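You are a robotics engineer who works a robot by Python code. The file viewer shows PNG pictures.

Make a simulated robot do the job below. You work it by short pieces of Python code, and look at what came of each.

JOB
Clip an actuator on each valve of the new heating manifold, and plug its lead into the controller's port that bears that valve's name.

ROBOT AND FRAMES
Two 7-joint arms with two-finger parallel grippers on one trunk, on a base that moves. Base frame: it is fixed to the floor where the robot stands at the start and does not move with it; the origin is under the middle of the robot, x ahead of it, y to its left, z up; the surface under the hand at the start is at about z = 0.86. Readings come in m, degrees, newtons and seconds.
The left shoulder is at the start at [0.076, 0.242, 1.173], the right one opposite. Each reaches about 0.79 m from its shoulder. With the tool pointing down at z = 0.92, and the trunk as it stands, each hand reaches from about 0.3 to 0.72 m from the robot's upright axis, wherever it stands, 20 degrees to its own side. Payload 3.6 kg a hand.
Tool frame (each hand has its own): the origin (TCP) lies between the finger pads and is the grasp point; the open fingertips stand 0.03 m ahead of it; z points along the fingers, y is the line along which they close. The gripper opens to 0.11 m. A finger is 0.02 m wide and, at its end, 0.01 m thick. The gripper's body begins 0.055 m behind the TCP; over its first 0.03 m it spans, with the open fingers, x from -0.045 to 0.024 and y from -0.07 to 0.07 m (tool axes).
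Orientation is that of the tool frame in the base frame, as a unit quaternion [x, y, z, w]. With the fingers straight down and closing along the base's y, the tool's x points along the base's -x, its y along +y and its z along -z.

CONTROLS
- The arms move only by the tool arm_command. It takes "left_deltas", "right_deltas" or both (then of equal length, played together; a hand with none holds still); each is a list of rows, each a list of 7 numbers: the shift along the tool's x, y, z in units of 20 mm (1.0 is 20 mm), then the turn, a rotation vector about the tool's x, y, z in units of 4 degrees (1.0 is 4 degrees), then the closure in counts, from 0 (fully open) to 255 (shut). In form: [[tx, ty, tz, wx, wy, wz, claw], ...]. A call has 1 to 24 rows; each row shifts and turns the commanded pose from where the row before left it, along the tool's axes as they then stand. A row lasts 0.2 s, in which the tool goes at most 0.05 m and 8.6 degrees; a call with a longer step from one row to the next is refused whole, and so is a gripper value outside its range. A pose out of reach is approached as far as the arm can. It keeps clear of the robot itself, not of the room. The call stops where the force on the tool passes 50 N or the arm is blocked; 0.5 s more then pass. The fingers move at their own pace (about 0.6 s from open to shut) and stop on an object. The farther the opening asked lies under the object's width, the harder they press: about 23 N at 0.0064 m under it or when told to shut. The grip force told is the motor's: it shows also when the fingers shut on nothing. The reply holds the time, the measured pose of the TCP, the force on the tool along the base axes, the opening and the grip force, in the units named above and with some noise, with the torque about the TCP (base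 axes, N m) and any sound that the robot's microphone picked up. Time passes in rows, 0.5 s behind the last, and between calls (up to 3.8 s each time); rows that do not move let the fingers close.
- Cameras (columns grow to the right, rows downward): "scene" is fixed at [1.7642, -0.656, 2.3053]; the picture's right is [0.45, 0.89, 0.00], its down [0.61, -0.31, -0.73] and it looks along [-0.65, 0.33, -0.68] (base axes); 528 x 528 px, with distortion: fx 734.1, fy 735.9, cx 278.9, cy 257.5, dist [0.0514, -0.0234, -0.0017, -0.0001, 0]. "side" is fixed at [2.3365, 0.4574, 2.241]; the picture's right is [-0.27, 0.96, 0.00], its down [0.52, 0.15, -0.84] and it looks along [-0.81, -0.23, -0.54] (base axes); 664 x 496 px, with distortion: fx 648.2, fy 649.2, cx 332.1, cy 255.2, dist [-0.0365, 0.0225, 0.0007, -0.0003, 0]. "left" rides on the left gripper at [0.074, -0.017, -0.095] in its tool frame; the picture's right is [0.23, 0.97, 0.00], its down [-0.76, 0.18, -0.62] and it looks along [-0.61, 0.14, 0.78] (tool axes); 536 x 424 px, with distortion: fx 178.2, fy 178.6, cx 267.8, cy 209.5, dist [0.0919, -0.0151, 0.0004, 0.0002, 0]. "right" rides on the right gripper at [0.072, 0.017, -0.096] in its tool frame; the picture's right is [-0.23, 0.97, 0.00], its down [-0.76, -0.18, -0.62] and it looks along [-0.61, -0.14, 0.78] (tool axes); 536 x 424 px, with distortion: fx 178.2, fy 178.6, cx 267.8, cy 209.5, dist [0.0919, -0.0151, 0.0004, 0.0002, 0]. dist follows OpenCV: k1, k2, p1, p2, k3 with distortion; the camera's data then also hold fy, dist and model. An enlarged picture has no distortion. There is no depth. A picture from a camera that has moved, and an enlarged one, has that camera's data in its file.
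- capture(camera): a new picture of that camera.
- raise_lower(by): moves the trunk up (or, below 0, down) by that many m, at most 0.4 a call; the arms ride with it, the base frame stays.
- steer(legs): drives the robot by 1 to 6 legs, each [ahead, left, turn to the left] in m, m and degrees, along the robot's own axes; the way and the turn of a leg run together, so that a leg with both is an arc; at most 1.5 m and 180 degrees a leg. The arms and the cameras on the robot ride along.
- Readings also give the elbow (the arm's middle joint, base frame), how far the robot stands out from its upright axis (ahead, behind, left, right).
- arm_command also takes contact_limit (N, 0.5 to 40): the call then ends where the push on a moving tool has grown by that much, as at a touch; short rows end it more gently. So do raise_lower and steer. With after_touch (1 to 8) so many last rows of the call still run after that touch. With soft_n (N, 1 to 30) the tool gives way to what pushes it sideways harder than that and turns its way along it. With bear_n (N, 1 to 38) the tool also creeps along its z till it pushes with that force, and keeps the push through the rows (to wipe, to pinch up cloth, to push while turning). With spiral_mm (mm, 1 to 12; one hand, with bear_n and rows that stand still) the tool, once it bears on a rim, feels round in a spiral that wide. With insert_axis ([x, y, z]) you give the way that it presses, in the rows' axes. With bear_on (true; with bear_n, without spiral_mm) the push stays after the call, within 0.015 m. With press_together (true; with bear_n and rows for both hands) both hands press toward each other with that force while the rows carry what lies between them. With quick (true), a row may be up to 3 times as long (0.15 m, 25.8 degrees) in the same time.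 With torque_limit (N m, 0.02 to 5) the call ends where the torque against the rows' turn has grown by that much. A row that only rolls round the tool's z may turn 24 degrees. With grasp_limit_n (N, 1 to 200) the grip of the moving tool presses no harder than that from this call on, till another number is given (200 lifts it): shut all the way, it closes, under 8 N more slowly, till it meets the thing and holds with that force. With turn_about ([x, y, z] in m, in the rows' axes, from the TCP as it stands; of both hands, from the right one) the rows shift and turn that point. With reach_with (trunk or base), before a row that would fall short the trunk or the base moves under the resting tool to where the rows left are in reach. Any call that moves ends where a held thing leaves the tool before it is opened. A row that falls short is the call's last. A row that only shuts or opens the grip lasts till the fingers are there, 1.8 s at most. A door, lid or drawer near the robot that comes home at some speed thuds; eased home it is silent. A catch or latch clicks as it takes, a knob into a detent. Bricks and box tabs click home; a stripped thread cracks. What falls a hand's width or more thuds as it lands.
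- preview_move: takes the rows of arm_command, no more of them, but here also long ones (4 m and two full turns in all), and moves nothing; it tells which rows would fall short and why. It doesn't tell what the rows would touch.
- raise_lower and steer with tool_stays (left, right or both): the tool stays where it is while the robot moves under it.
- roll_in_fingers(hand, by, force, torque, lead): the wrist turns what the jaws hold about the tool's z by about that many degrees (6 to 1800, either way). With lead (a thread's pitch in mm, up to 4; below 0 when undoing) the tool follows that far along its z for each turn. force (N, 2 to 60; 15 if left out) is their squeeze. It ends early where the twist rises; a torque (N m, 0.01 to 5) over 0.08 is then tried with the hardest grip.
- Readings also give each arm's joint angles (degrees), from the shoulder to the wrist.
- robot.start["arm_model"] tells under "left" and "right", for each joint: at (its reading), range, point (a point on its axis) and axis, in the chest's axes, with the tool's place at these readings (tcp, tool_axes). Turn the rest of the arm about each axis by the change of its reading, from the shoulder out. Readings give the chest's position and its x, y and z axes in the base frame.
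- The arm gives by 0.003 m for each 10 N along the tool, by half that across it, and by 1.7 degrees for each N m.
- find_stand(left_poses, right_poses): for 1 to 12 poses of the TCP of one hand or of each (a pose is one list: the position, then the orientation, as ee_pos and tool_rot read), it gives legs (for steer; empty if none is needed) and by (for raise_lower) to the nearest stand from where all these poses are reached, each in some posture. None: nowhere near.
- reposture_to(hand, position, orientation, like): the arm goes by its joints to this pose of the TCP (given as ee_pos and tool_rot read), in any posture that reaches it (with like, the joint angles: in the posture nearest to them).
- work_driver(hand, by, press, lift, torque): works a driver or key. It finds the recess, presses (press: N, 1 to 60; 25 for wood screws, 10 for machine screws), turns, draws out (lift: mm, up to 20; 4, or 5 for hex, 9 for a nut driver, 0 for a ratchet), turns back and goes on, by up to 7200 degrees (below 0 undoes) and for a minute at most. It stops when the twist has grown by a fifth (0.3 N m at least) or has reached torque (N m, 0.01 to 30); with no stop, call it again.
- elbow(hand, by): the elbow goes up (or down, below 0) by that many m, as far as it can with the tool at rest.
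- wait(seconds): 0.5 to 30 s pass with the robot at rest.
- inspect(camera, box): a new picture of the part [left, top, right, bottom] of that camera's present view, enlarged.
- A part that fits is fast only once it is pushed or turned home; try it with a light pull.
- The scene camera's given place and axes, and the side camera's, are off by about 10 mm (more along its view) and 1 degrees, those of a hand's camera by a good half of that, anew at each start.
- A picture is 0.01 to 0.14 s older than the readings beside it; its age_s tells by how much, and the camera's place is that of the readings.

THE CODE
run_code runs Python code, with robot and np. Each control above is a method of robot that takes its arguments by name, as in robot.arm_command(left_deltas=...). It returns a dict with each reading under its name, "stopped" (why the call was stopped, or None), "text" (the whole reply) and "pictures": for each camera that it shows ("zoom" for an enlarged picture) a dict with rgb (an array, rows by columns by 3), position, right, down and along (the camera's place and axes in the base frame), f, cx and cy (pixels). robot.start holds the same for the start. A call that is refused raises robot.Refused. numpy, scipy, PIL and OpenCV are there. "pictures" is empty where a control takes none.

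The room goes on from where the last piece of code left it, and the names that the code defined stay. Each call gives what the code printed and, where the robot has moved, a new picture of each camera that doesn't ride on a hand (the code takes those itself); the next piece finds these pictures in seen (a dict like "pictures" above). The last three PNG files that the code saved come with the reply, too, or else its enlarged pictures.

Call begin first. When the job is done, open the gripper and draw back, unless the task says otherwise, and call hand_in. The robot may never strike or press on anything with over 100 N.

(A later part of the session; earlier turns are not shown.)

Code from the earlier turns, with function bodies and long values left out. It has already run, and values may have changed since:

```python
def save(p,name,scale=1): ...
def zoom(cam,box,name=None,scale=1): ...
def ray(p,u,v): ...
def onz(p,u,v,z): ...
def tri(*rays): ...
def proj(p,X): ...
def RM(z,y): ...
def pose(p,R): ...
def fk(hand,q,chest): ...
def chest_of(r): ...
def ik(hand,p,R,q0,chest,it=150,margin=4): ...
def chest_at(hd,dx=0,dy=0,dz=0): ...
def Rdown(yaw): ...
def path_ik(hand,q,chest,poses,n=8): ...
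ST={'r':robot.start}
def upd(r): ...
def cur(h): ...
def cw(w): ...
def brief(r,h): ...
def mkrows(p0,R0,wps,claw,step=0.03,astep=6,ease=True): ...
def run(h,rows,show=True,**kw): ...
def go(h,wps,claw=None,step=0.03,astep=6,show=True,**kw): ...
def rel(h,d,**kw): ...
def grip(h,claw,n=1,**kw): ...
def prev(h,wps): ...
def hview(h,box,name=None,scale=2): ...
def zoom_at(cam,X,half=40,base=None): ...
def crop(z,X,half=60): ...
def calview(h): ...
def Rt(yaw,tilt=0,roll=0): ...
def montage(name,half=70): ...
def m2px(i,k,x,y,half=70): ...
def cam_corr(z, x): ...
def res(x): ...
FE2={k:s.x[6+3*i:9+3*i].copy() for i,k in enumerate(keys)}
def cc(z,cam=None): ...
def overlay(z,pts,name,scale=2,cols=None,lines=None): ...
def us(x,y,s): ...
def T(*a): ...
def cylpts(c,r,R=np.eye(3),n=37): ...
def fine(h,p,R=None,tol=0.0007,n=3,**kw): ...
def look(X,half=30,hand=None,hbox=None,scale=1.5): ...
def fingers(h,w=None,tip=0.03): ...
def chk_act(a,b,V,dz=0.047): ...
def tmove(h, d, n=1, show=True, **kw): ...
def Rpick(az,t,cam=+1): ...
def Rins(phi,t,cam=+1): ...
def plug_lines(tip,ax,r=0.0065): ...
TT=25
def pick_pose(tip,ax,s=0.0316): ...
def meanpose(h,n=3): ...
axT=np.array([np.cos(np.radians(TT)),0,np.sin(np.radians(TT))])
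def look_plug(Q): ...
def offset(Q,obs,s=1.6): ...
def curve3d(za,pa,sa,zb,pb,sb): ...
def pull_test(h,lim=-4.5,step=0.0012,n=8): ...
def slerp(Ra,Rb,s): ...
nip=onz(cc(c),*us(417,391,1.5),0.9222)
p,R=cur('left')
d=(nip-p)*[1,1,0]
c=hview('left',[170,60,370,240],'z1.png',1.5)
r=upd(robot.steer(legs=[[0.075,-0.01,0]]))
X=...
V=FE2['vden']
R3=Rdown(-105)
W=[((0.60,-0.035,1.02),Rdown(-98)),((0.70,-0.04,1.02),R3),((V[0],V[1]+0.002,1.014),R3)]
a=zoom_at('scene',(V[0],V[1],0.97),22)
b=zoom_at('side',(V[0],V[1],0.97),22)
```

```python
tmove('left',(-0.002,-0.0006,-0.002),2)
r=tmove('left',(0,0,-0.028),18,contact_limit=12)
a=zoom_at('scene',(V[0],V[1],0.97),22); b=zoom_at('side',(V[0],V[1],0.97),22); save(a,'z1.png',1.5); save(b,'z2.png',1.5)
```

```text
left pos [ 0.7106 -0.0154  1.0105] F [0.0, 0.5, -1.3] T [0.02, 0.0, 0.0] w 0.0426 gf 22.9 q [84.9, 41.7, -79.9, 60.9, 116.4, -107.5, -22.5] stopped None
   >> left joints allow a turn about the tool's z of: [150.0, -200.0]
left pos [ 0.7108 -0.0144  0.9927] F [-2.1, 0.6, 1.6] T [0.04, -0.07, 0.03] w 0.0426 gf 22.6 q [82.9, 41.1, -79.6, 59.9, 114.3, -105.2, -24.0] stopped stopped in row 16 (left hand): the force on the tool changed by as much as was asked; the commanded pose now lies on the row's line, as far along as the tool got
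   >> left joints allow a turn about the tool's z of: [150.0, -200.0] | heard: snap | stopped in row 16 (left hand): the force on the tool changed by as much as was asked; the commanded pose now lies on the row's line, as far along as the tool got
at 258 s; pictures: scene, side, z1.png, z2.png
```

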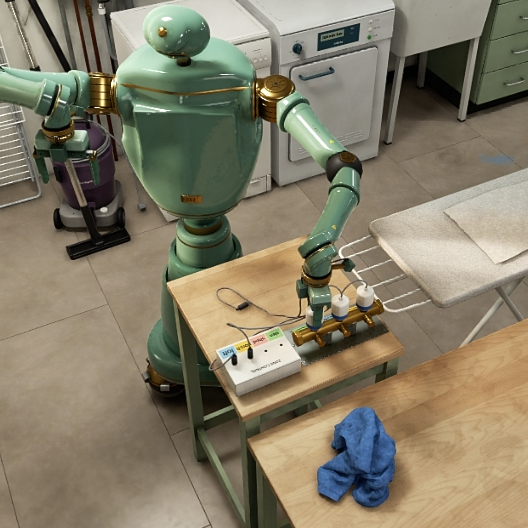

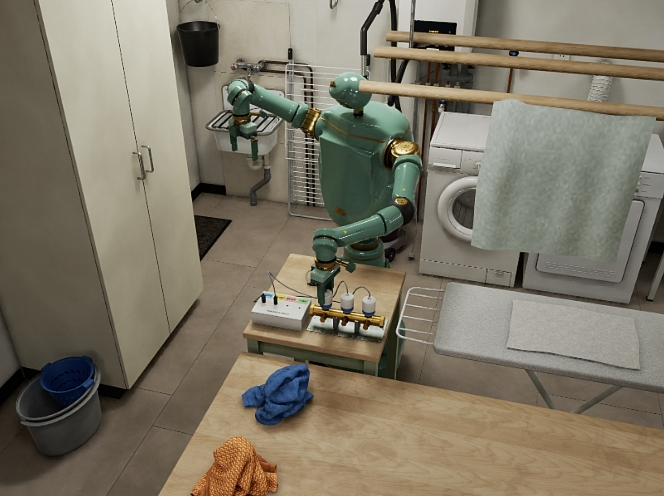

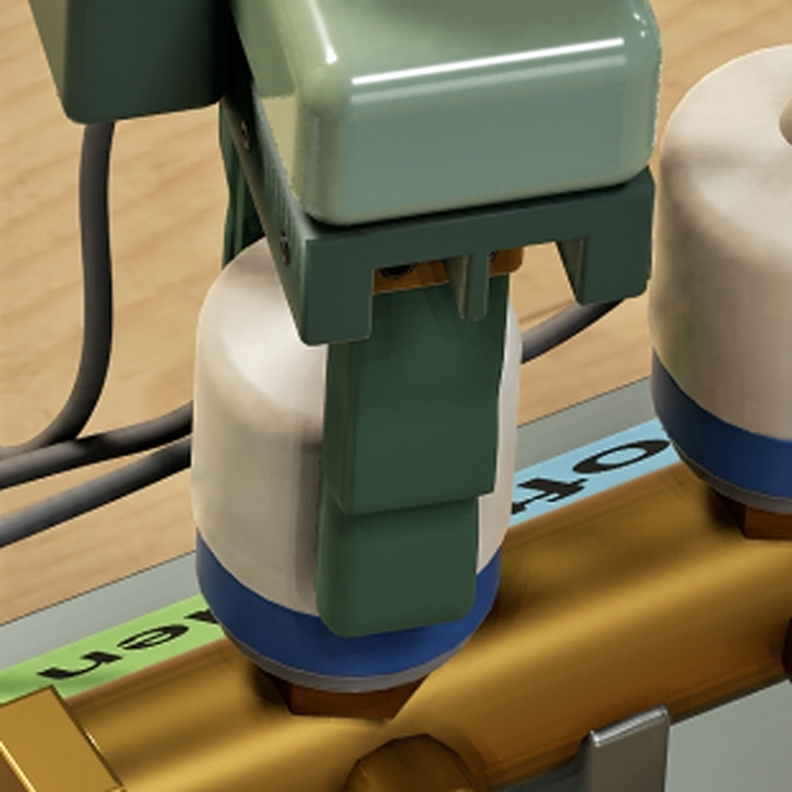

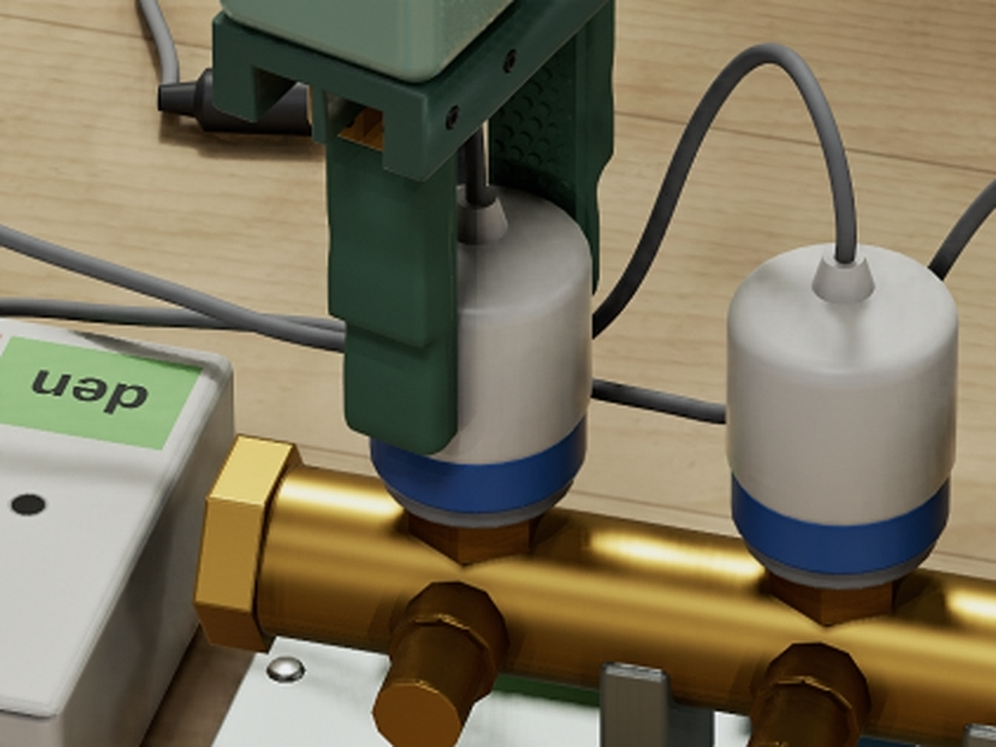

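```python
pull_test('left',-4.5,step=0.001)
tmove('left',(0,0,-0.0025),2)
grip('left',cw(0.056),2)
tmove('left',(0,0,0.10),10,contact_limit=4)
go('left',[((0.55,-0.03,1.10),Rdown(-105))])
upd(robot.wait(seconds=0.5))
X=(0.55,-0.11,0.88)
a=zoom_at('scene',X,60); b=zoom_at('side',X,50); save(a,'z1.png',2); save(b,'z2.png',1.6)
go('left',[((0.51,-0.13,1.01),Rdown(-105))],claw=0)
upd(robot.wait(seconds=0.5))
c=hview('left',[150,30,390,230],'z3.png',2)
```

```text
[1.4, -0.3, -0.6] [0.7108, -0.0144, 0.9927] []
[-3.1, 0.1, -6.4] [0.7108, -0.0144, 0.9927] []
left pos [ 0.7108 -0.0144  0.9927] F [-3.2, 0.1, -1.8] T [0.03, -0.07, -0.02] w 0.0426 gf 22.7 q [82.8, 41.2, -79.5, 60.0, 114.2, -105.2, -23.9] stopped None
   >> left joints allow a turn about the tool's z of: [150.0, -200.0]
left pos [ 0.7115 -0.0147  0.9937] F [0.4, 0.1, -0.5] T [0.03, -0.02, 0.02] w 0.0565 gf 0.0 q [82.8, 41.1, -79.5, 59.8, 114.2, -105.1, -24.1] stopped None
   >> left joints allow a turn about the tool's z of: [150.0, -200.0]
left pos [ 0.7111 -0.0131  1.0932] F [-0.2, 0.0, -0.4] T [-0.02, 0.01, 0.0] w 0.0565 gf 0.0 q [93.4, 42.1, -79.5, 61.7, 125.5, -119.9, -15.4] stopped None
   >> left joints allow a turn about the tool's z of: [180.0, -200.0]
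left pos [ 0.5503 -0.0335  1.0975] F [-0.6, -0.2, 0.2] T [0.02, 0.01, 0.0] w 0.0565 gf 0.0 q [96.8, 54.4, -85.3, 107.3, 131.8, -117.1, 17.0] stopped None
   >> left joints allow a turn about the tool's z of: [220.0, -180.0]
   err mm [ 0.3 -3.5 -2.5] deg [-0.09 -0.07  0.05]
left pos [ 0.5084 -0.1314  1.0103] F [-0.2, 0.3, -0.2] T [-0.01, 0.01, 0.03] w 0.1098 gf 0.0 q [86.8, 37.3, -88.1, 101.7, 116.8, -107.0, 23.1] stopped None
   >> left joints allow a turn about the tool's z of: [220.0, -180.0]
   err mm [-1.6 -1.4  0.3] deg [0.11 0.23 0.05]
at 270 s; pictures: scene, side, z1.png, z2.png, z3.png
```

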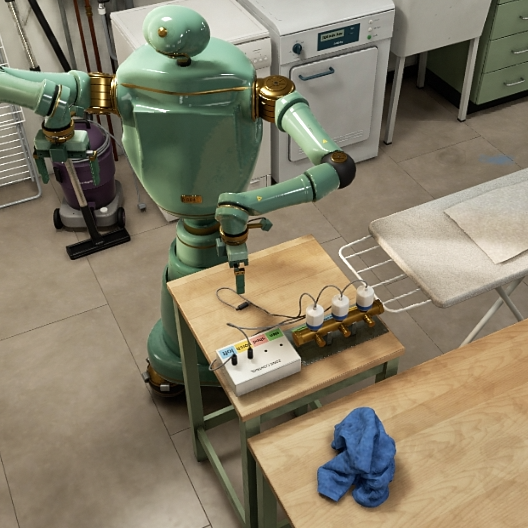

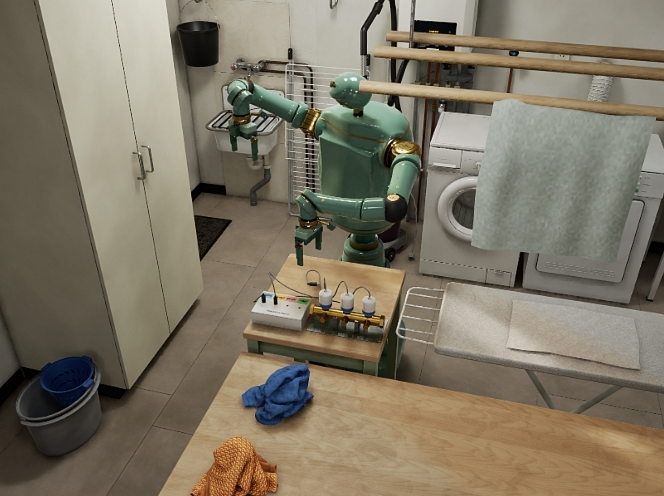

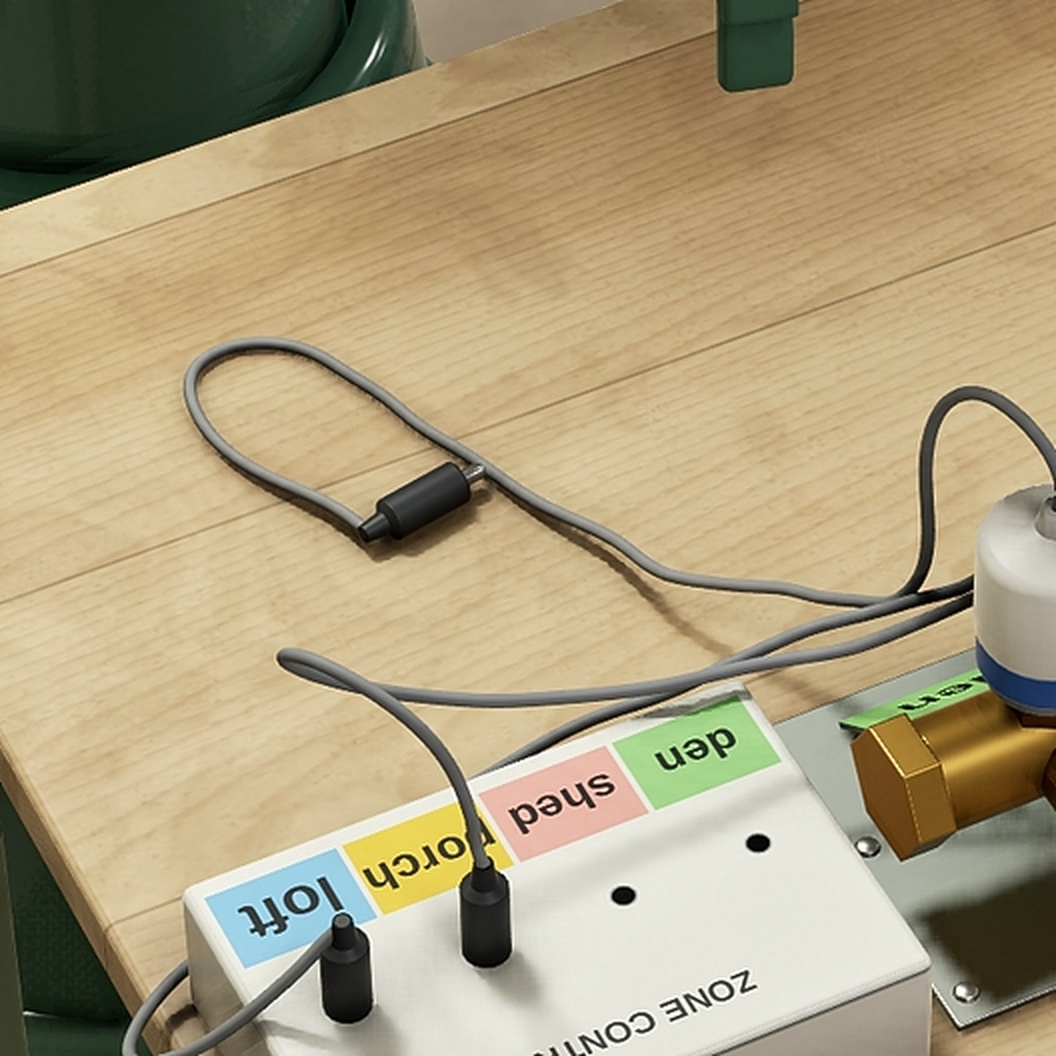

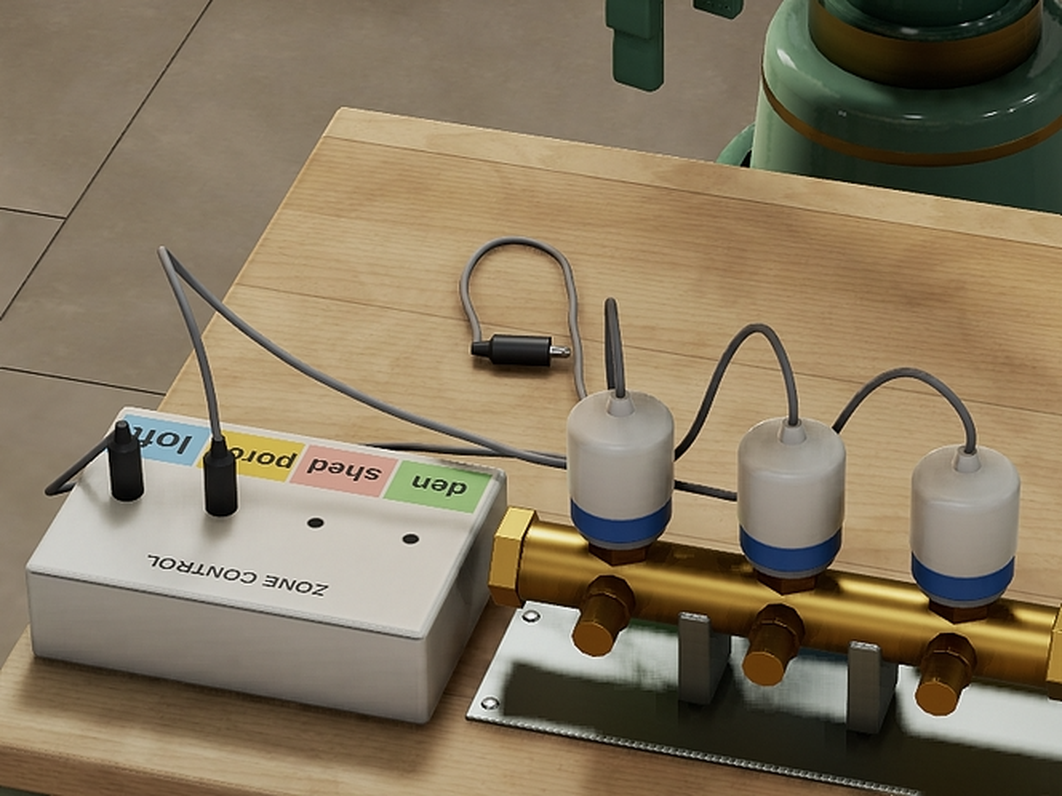

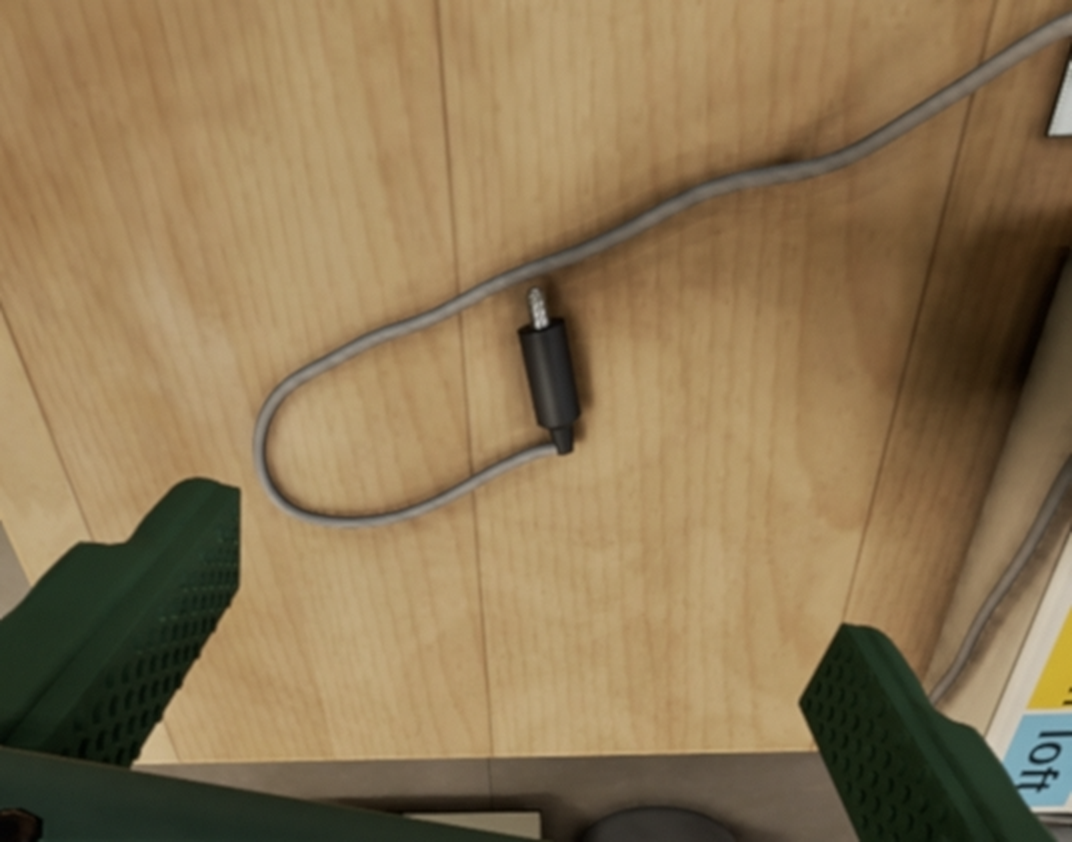

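```python
print(T((c,535,289,2),(a,486,469,2)),T((c,565,452,2),(a,362,537,2)))
tip1=onz(cc(c),*us(535,289,2),0.8665); bk1=onz(cc(c),*us(565,452,2),0.8665); ax=tip1-bk1; print(tip1,bk1,np.linalg.norm(ax)); ax/=np.linalg.norm(ax); print(np.degrees(np.arctan2(ax[1],ax[0])))
Pp,Rp=pick_pose(tip1,ax,0.0325); print(Pp)
prev('left',[(Pp+[0,0,0.08],Rp),(Pp+[0,0,0.02],Rp),(Pp,Rp)])
go('left',[(Pp+[0,0,0.07],Rp)],claw=cw(0.026),step=0.015)
go('left',[(Pp+[0,0,0.02],Rp)],step=0.01,contact_limit=4)
upd(robot.wait(seconds=0.5))
c2=hview('left',[190,80,350,220])
overlay(c2,[],'z1.png',2,lines=[(proj(cc(c2),L),'red') for L in plug_lines(tip1,ax)])
```

```text
(array([ 0.5055, -0.0969,  0.8667]), [0.0004, 0.0004]) (array([ 0.5132, -0.1421,  0.865 ]), [0.0008, 0.0008])
[ 0.5057 -0.0965  0.8665] [ 0.5136 -0.1409  0.8665] 0.045116318197435
100.01170139871302
[ 0.512  -0.1321  0.8914]
every row is in reach
left pos [ 0.514  -0.1313  0.9621] F [-0.8, -0.1, 0.3] T [0.02, -0.02, 0.01] w 0.0264 gf 0.1 q [91.3, 19.8, -106.1, 77.9, 134.0, -119.5, 48.9] stopped None
   >> left joints allow a turn about the tool's z of: [250.0, -150.0]
   err mm [2.  0.8 0.7] deg [-0.   -0.    0.12]
left pos [ 0.5118 -0.1318  0.9101] F [-0.6, 0.6, -0.2] T [0.0, 0.01, -0.03] w 0.0264 gf 0.0 q [84.7, 17.9, -105.6, 73.1, 126.5, -115.1, 45.0] stopped None
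   >> left joints allow a turn about the tool's z of: [240.0, -150.0]
   err mm [-0.2  0.3 -1.3] deg [ 0.1  -0.06  0.03]
at 275 s; pictures: scene, side, z1.png
```

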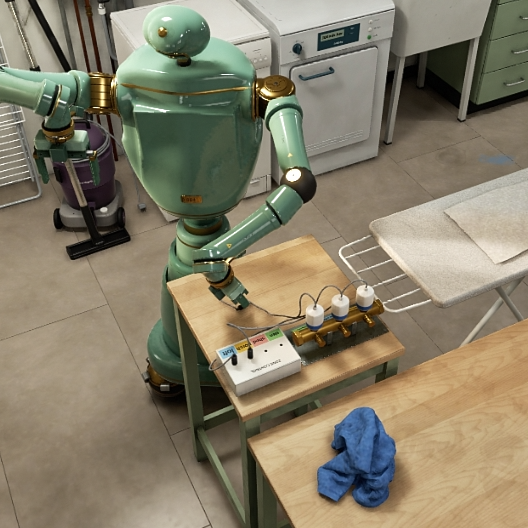

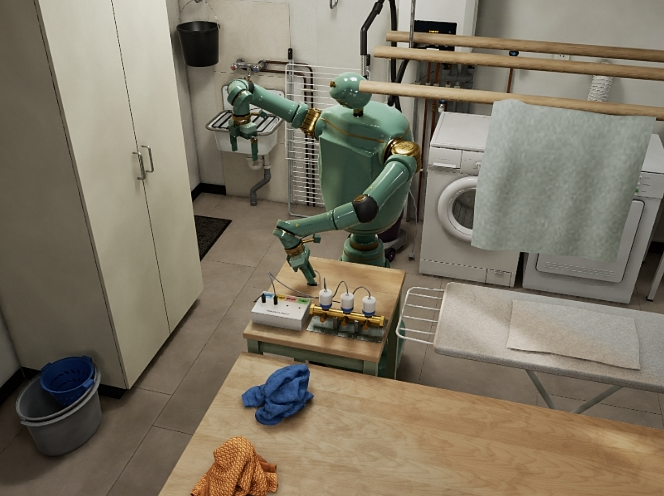

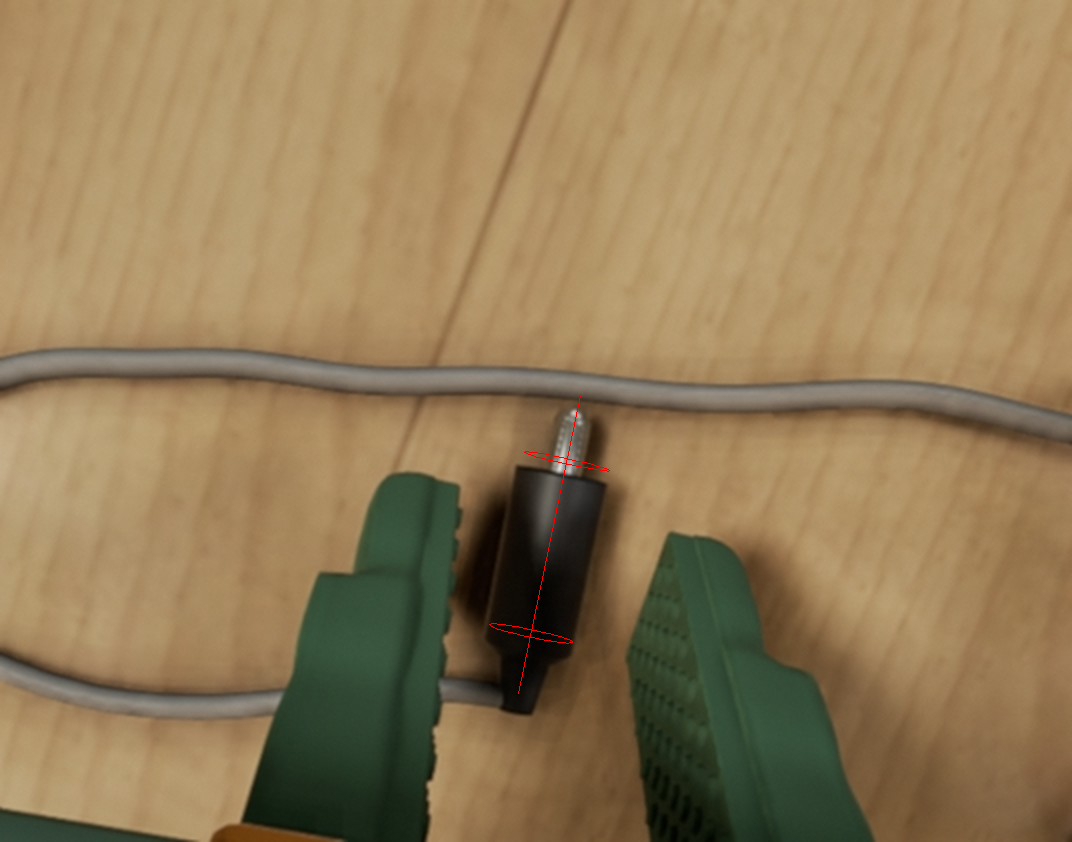

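```python
n=Rp[:,1]
tmove('left',n*0.001-ax*0.0014+[0,0,-0.006],2)
r=tmove('left',(0,0,-0.018),15,contact_limit=3)
tmove('left',(0,0,0.0004))
grip('left',cw(0.016),2)
grip('left',255,2)
c3=hview('left',[190,80,350,220],'z1.png',1.5)
tmove('left',(0,-0.008,0.035),6)
c4=hview('left',[190,80,350,220],'z2.png',2)
a=zoom_at('scene',cur('left')[0],55);save(a,'z3.png',1.6)
```

```text
left pos [ 0.5137 -0.1327  0.9048] F [0.2, 0.2, -0.1] T [0.05, 0.01, -0.03] w 0.0264 gf 0.1 q [83.9, 17.4, -105.4, 71.5, 125.7, -114.7, 44.0] stopped None
   >> left joints allow a turn about the tool's z of: [240.0, -150.0]
left pos [ 0.5138 -0.1334  0.8908] F [0.1, 0.7, 2.6] T [0.0, 0.02, -0.04] w 0.0264 gf 0.1 q [82.1, 16.7, -105.3, 69.8, 123.8, -113.5, 42.7] stopped stopped in row 13 (left hand): the force on the tool changed by as much as was asked; the commanded pose now lies on the row's line, as far along as the tool got
   >> left joints allow a turn about the tool's z of: [240.0, -150.0] | stopped in row 13 (left hand): the force on the tool changed by as much as was asked; the commanded pose now lies on the row's line, as far along as the tool got
left pos [ 0.513  -0.1324  0.8916] F [0.4, -0.9, -0.7] T [0.0, -0.04, 0.02] w 0.0264 gf 0.0 q [82.2, 16.8, -105.3, 70.1, 123.9, -113.4, 42.9] stopped None
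   >> left joints allow a turn about the tool's z of: [240.0, -150.0]
left pos [ 0.5128 -0.132   0.8912] F [-0.2, -0.4, -0.3] T [0.03, 0.01, -0.01] w 0.0162 gf 0.1 q [82.3, 16.9, -105.3, 70.1, 123.9, -113.5, 42.8] stopped None
   >> left joints allow a turn about the tool's z of: [240.0, -150.0]
left pos [ 0.5123 -0.1318  0.891 ] F [0.6, 0.0, 0.2] T [0.0, -0.03, 0.0] w 0.0126 gf 23.5 q [82.2, 16.9, -105.4, 70.2, 123.9, -113.5, 42.9] stopped None
   >> left joints allow a turn about the tool's z of: [240.0, -150.0]
left pos [ 0.5125 -0.14    0.9269] F [0.0, -0.1, 0.0] T [0.04, -0.03, -0.03] w 0.0126 gf 22.7 q [86.5, 16.9, -105.5, 72.5, 129.1, -116.8, 45.8] stopped None
   >> left joints allow a turn about the tool's z of: [240.0, -150.0]
at 282 s; pictures: scene, side, z1.png, z2.png, z3.png
```

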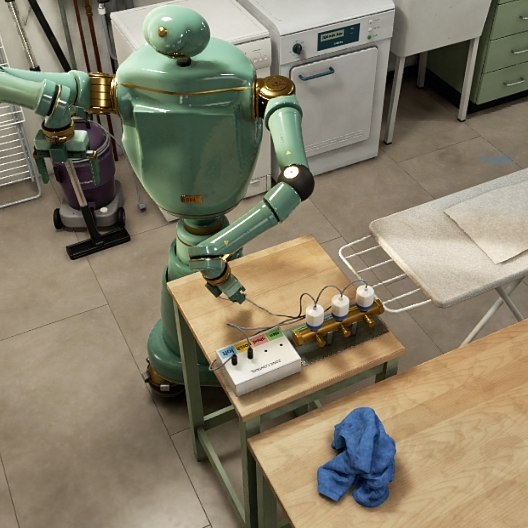

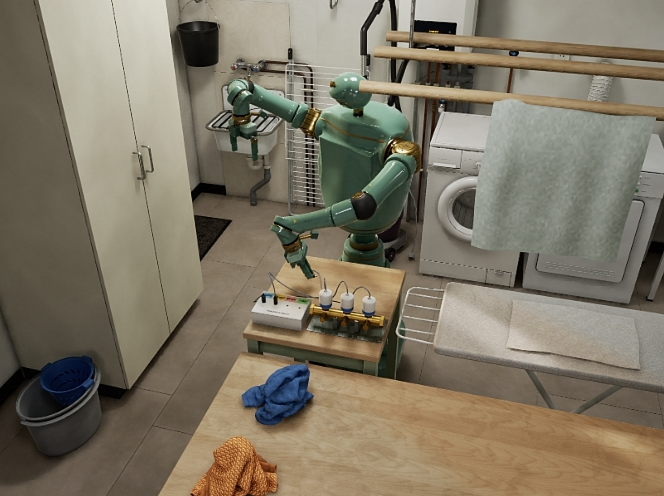

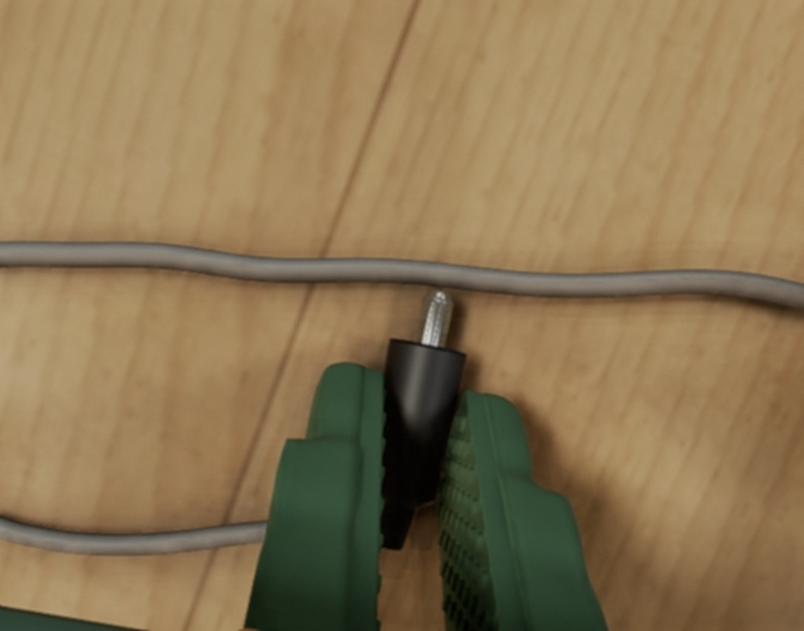

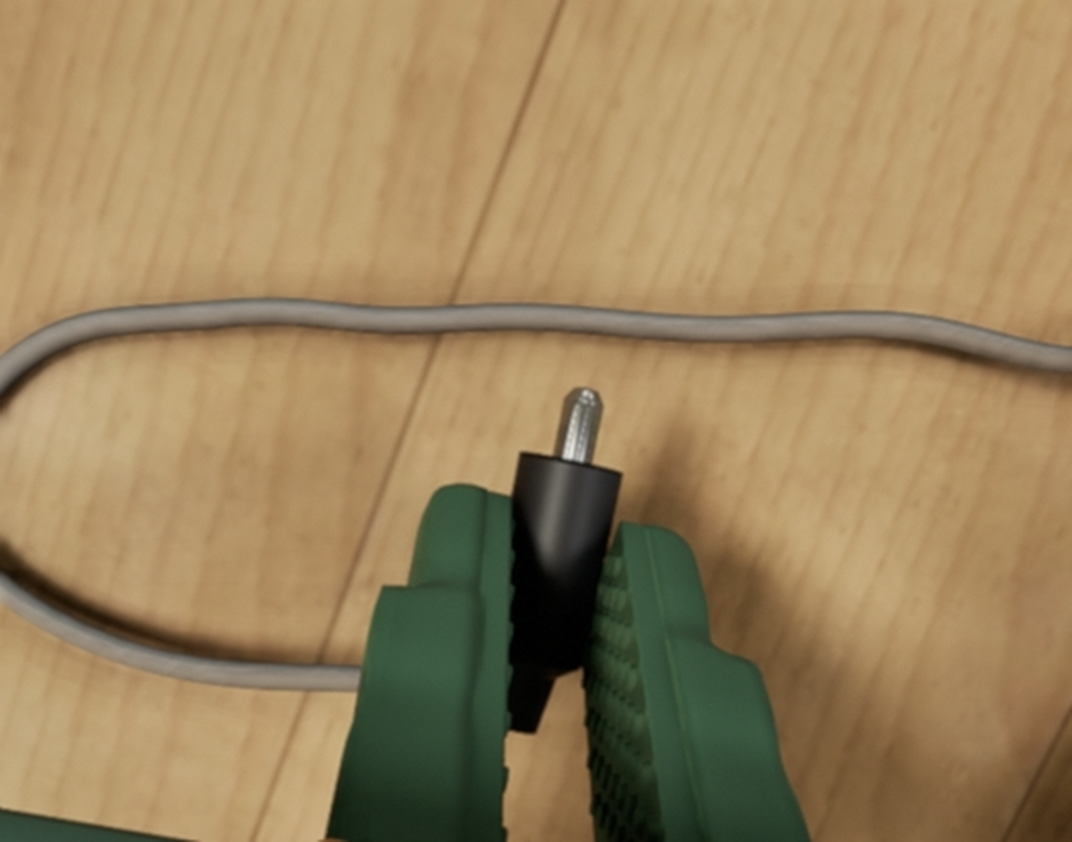

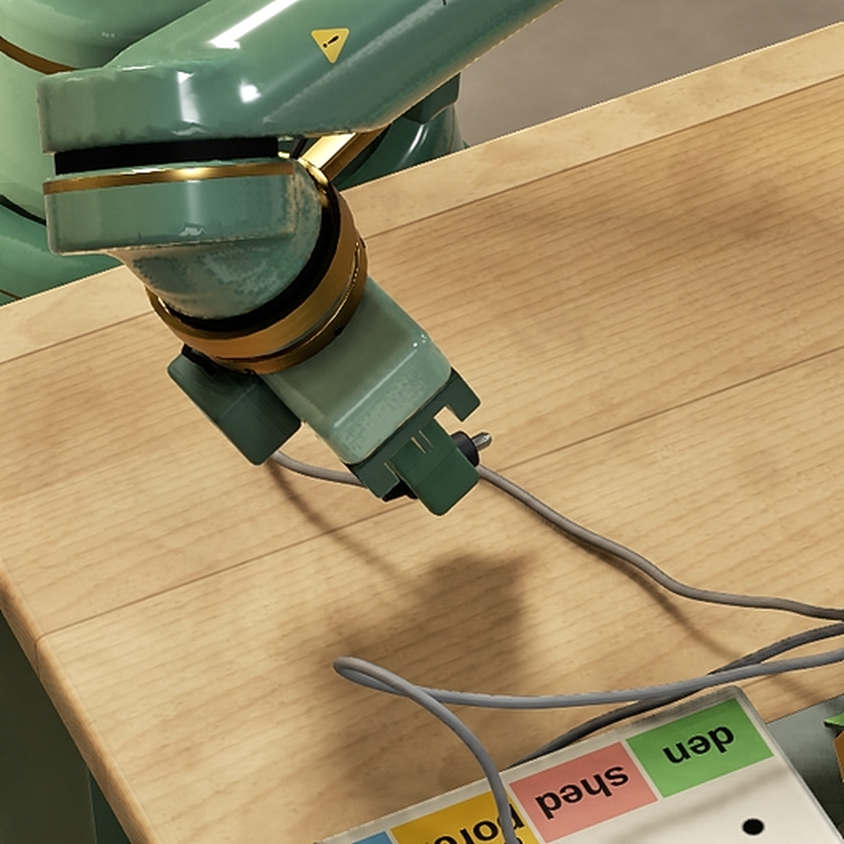

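```python
tipT=np.array([0.0221,0,0.0396])-axT*0.0007
Ri=Rins(3,TT,+1); Q=FE2['pden']; Pi=Q-Ri@tipT
W=[(np.array([0.52,-0.15,0.98]),Rp),(np.array([0.55,-0.15,1.01]),slerp(Rp,Ri,0.5)),(np.array([0.60,-0.135,1.02]),Ri),(Pi+[0,0,0.06],Ri),(Pi+[0,0,0.008],Ri),(Pi-[0,0,0.012],Ri)]
prev('left',W)
for (q,e,el) in path_ik('left',ST['r']['left_joint angles'],chest_of(ST['r']),W,n=12): print('    ',q.round(0),round(e,4),el.round(2))
go('left',W[:3],step=0.012,astep=4)
a=zoom('scene',[160,220,400,400],'z1.png',1.8); b=zoom('side',[230,220,410,345],'z2.png',1.5)
r=robot.capture(camera='left'); save(r['pictures']['left'],'l.png',1.6)
```

```text
every row is in reach
     [  93.   16. -106.   73.  137. -122.   48.] 0.0 [0.49 0.05 1.23]
     [  98.   31. -107.  105.   93.  -99.   98.] 0.0 [0.5  0.12 1.26]
     [  92.   28. -115.  107.   66. -125.  167.] 0.0 [0.5  0.11 1.22]
     [  94.   32. -119.   95.   52. -101.  151.] 0.0001 [0.5  0.13 1.23]
     [  88.   29. -121.   89.   47.  -97.  154.] 0.0 [0.5  0.12 1.2 ]
     [  86.   28. -122.   86.   45.  -96.  154.] 0.0 [0.49 0.11 1.19]
left pos [ 0.5984 -0.1361  1.0204] F [0.6, -0.2, -0.6] T [0.03, -0.03, 0.02] w 0.0126 gf 22.9 q [89.7, 28.6, -112.4, 107.0, 63.9, -125.8, 165.4] stopped None
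   >> left joints allow a turn about the tool's z of: [350.0, -100.0]
   err mm [-1.6 -1.1  0.4] deg [-0.22 -0.51 -0.29]
at 290 s; pictures: scene, side, z1.png, z2.png, l.png
```

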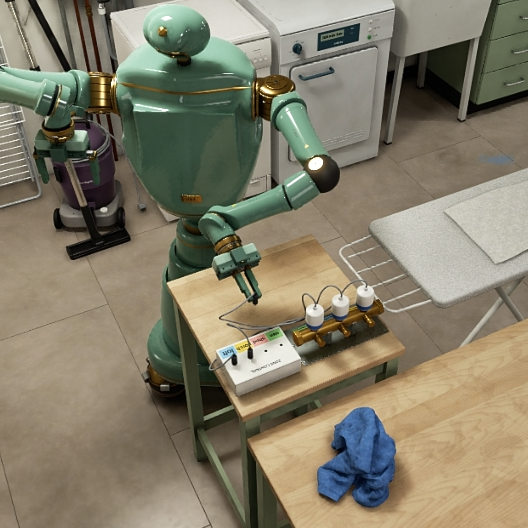

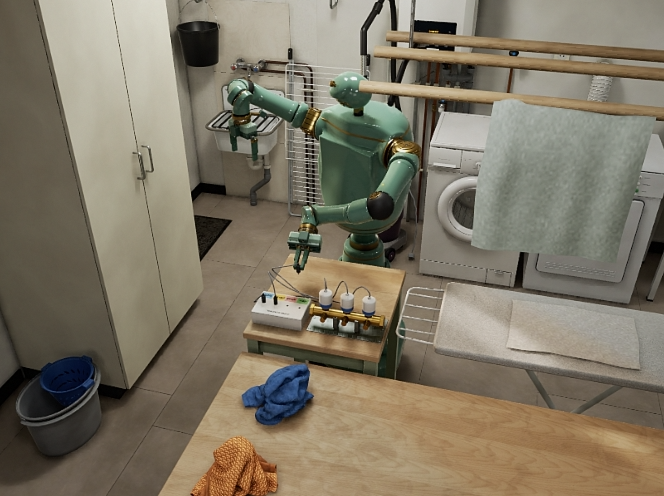

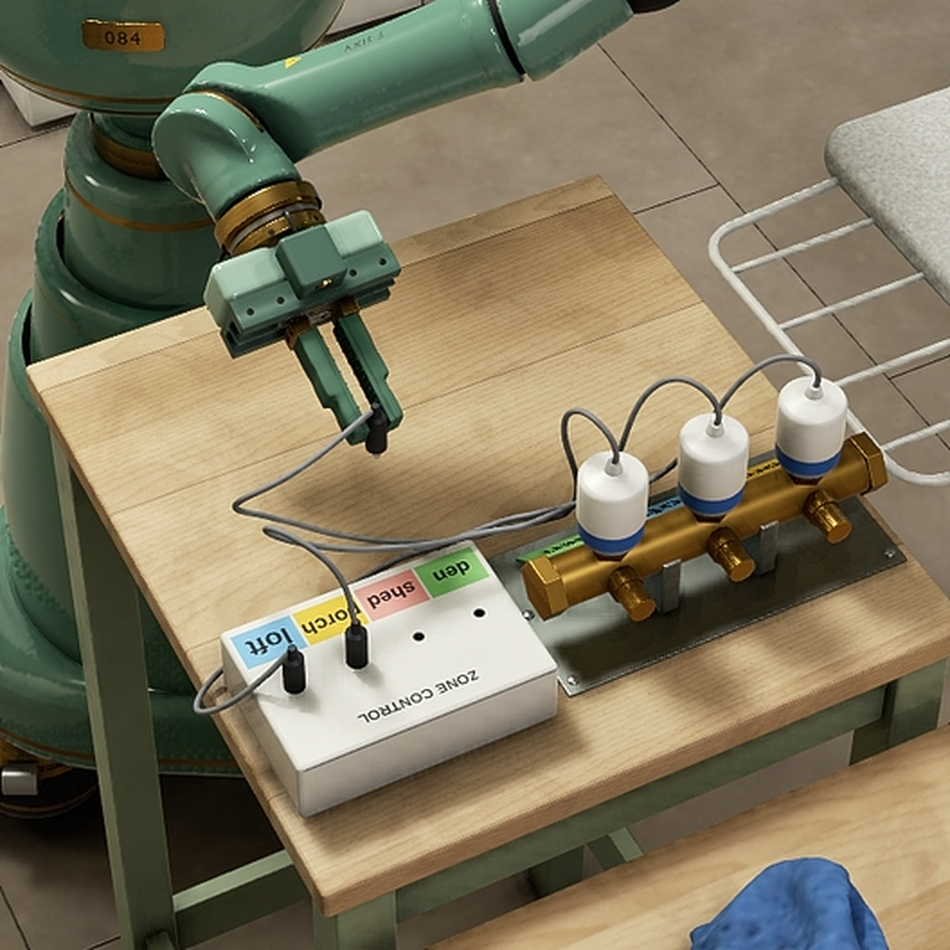

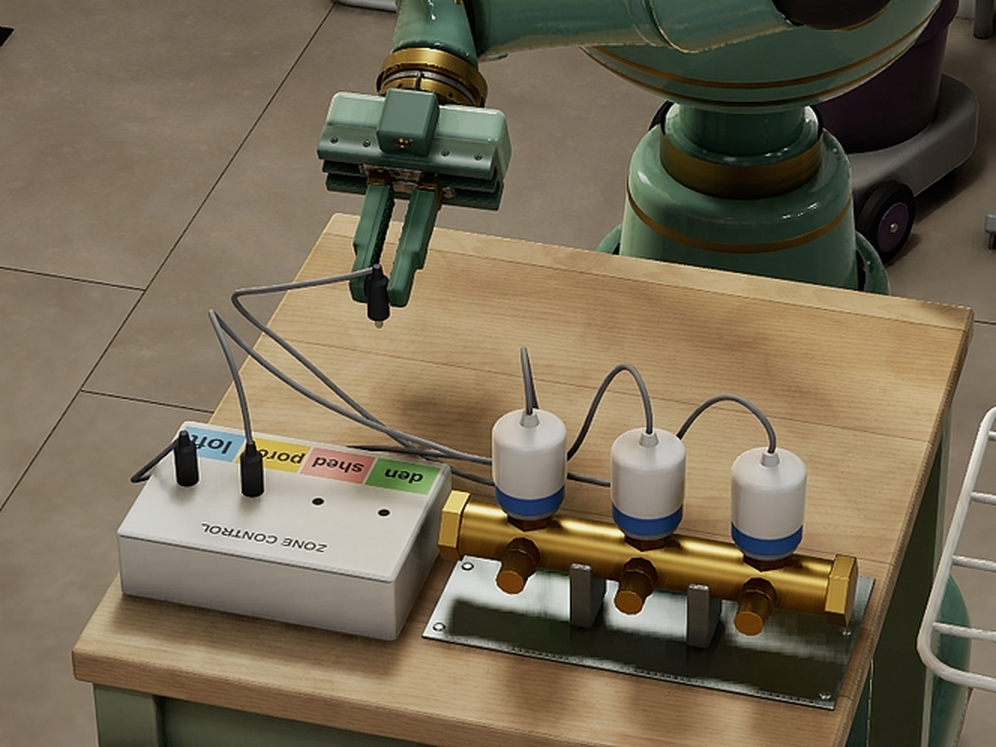

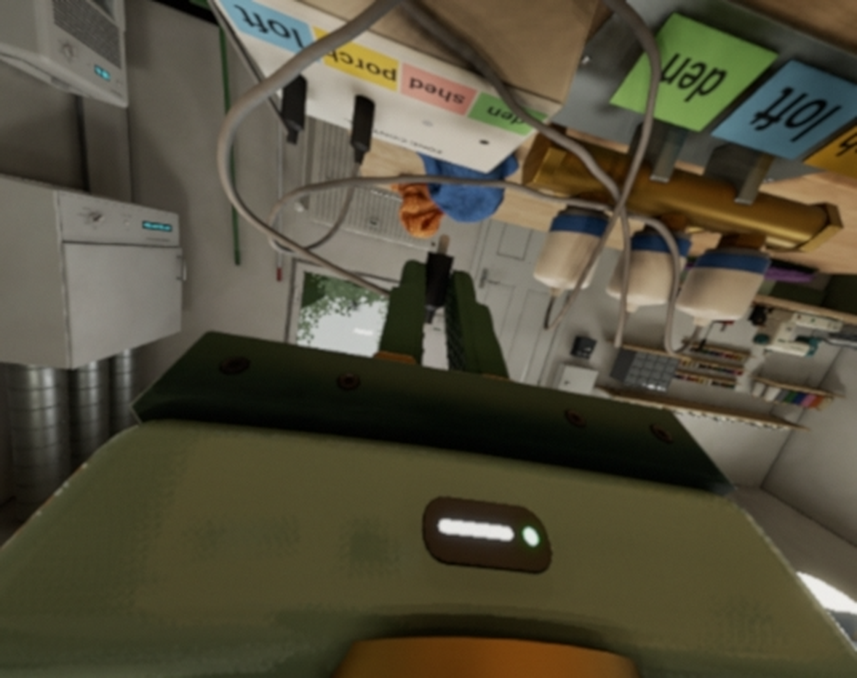

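```python
go('left',[(Pi+[-0.03,0,0.065],Ri),(Pi+[0.002,0.003,0.055],Ri)],step=0.008,contact_limit=4)
X=Q+[0,-0.03,0.03]
a=zoom_at('scene',X,48); b=zoom_at('side',X,40); save(a,'z1.png',1.8); save(b,'z2.png',1.5)
```

```text
left pos [ 0.6874 -0.1029  1.0018] F [-0.3, 1.0, -0.8] T [-0.03, 0.0, 0.01] w 0.0126 gf 22.8 q [88.1, 34.6, -111.9, 94.5, 48.2, -102.0, 147.1] stopped None
   >> left joints allow a turn about the tool's z of: [330.0, -120.0]
   err mm [ 1.8  3.1 -0.3] deg [-0.03  0.16  0.24]
at 294 s; pictures: scene, side, z1.png, z2.png
```

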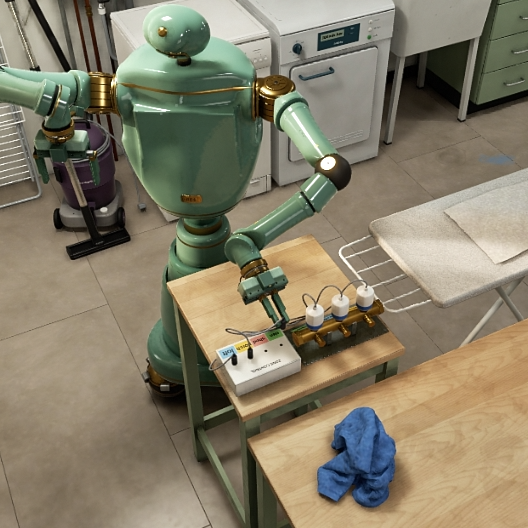

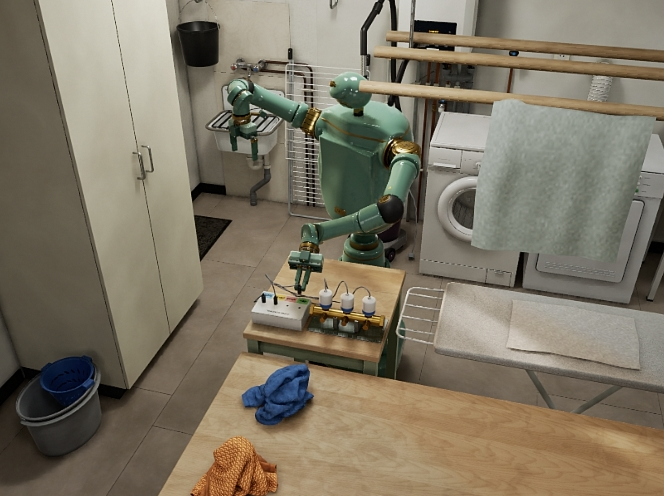

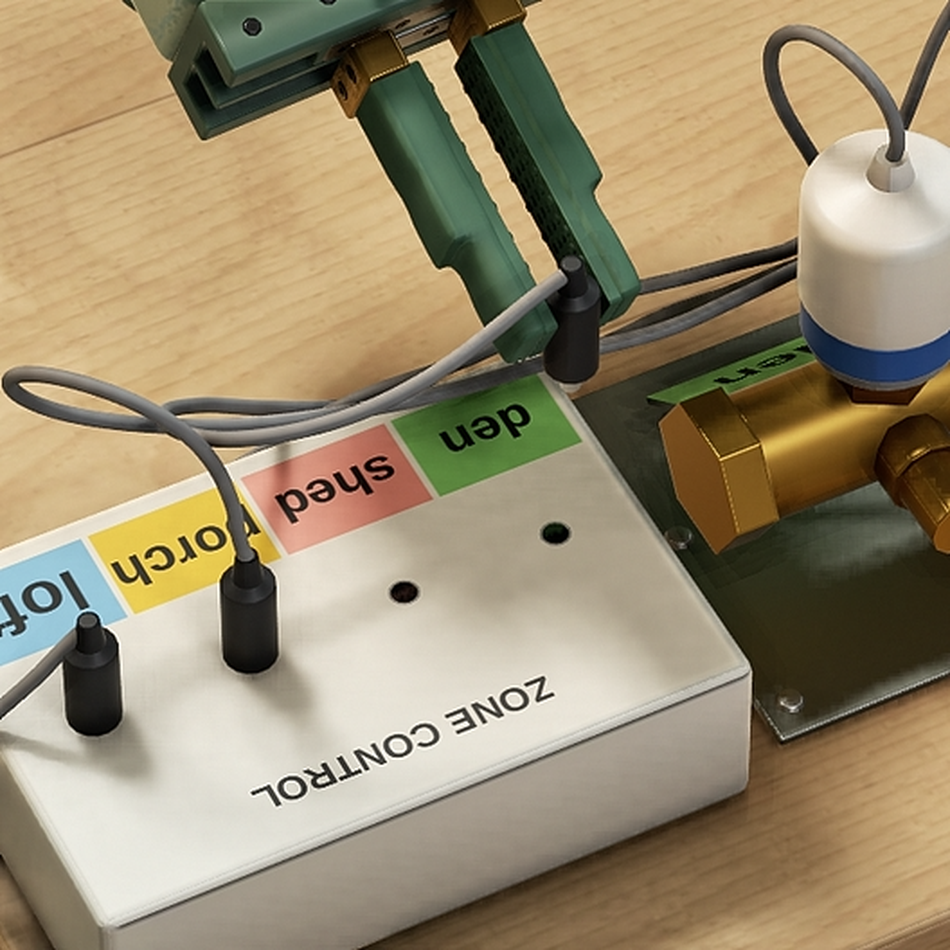

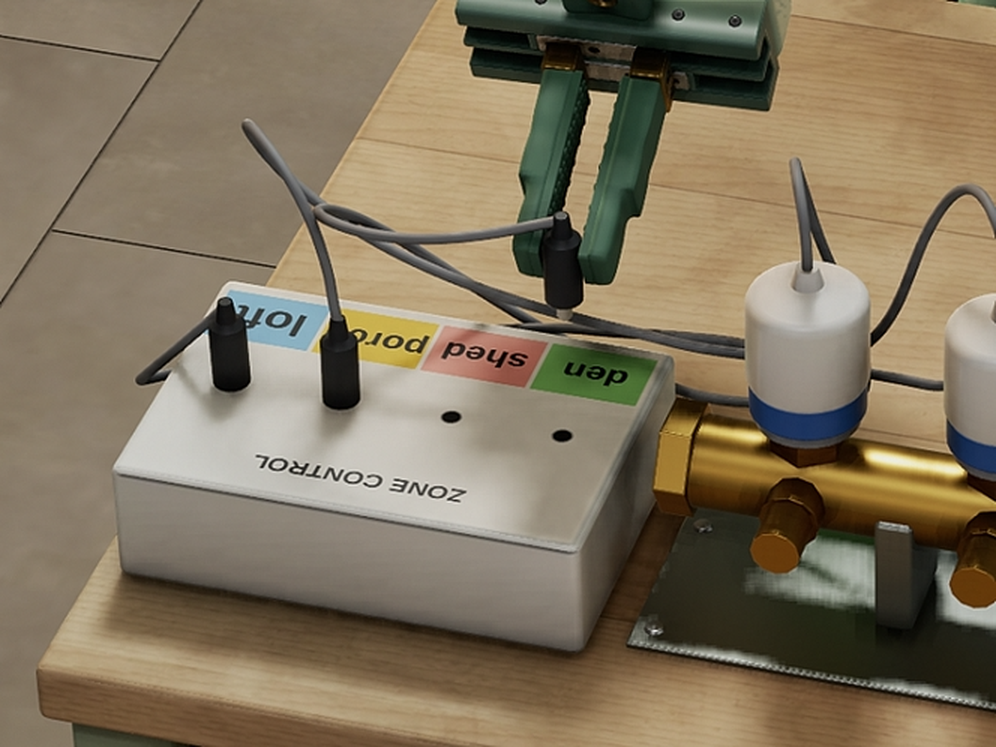

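```python
p,R=cur('left')
tmove('left',Pi+[0.003,0.003,0.005]-p,14,contact_limit=4)
a,b,c=look_plug(Q)
```

```text
left pos [ 0.6863 -0.1066  0.9532] F [-0.1, -0.4, 0.0] T [-0.01, 0.0, -0.01] w 0.0126 gf 22.6 q [83.5, 31.4, -114.1, 88.8, 43.7, -98.8, 149.9] stopped None
   >> left joints allow a turn about the tool's z of: [340.0, -110.0]
tip-Q mm [2.7 2.5 6.1] axis [-0.0001 -0.0005 -1.    ]
at 298 s; pictures: scene, side, z1.png, z2.png, z3.png
```

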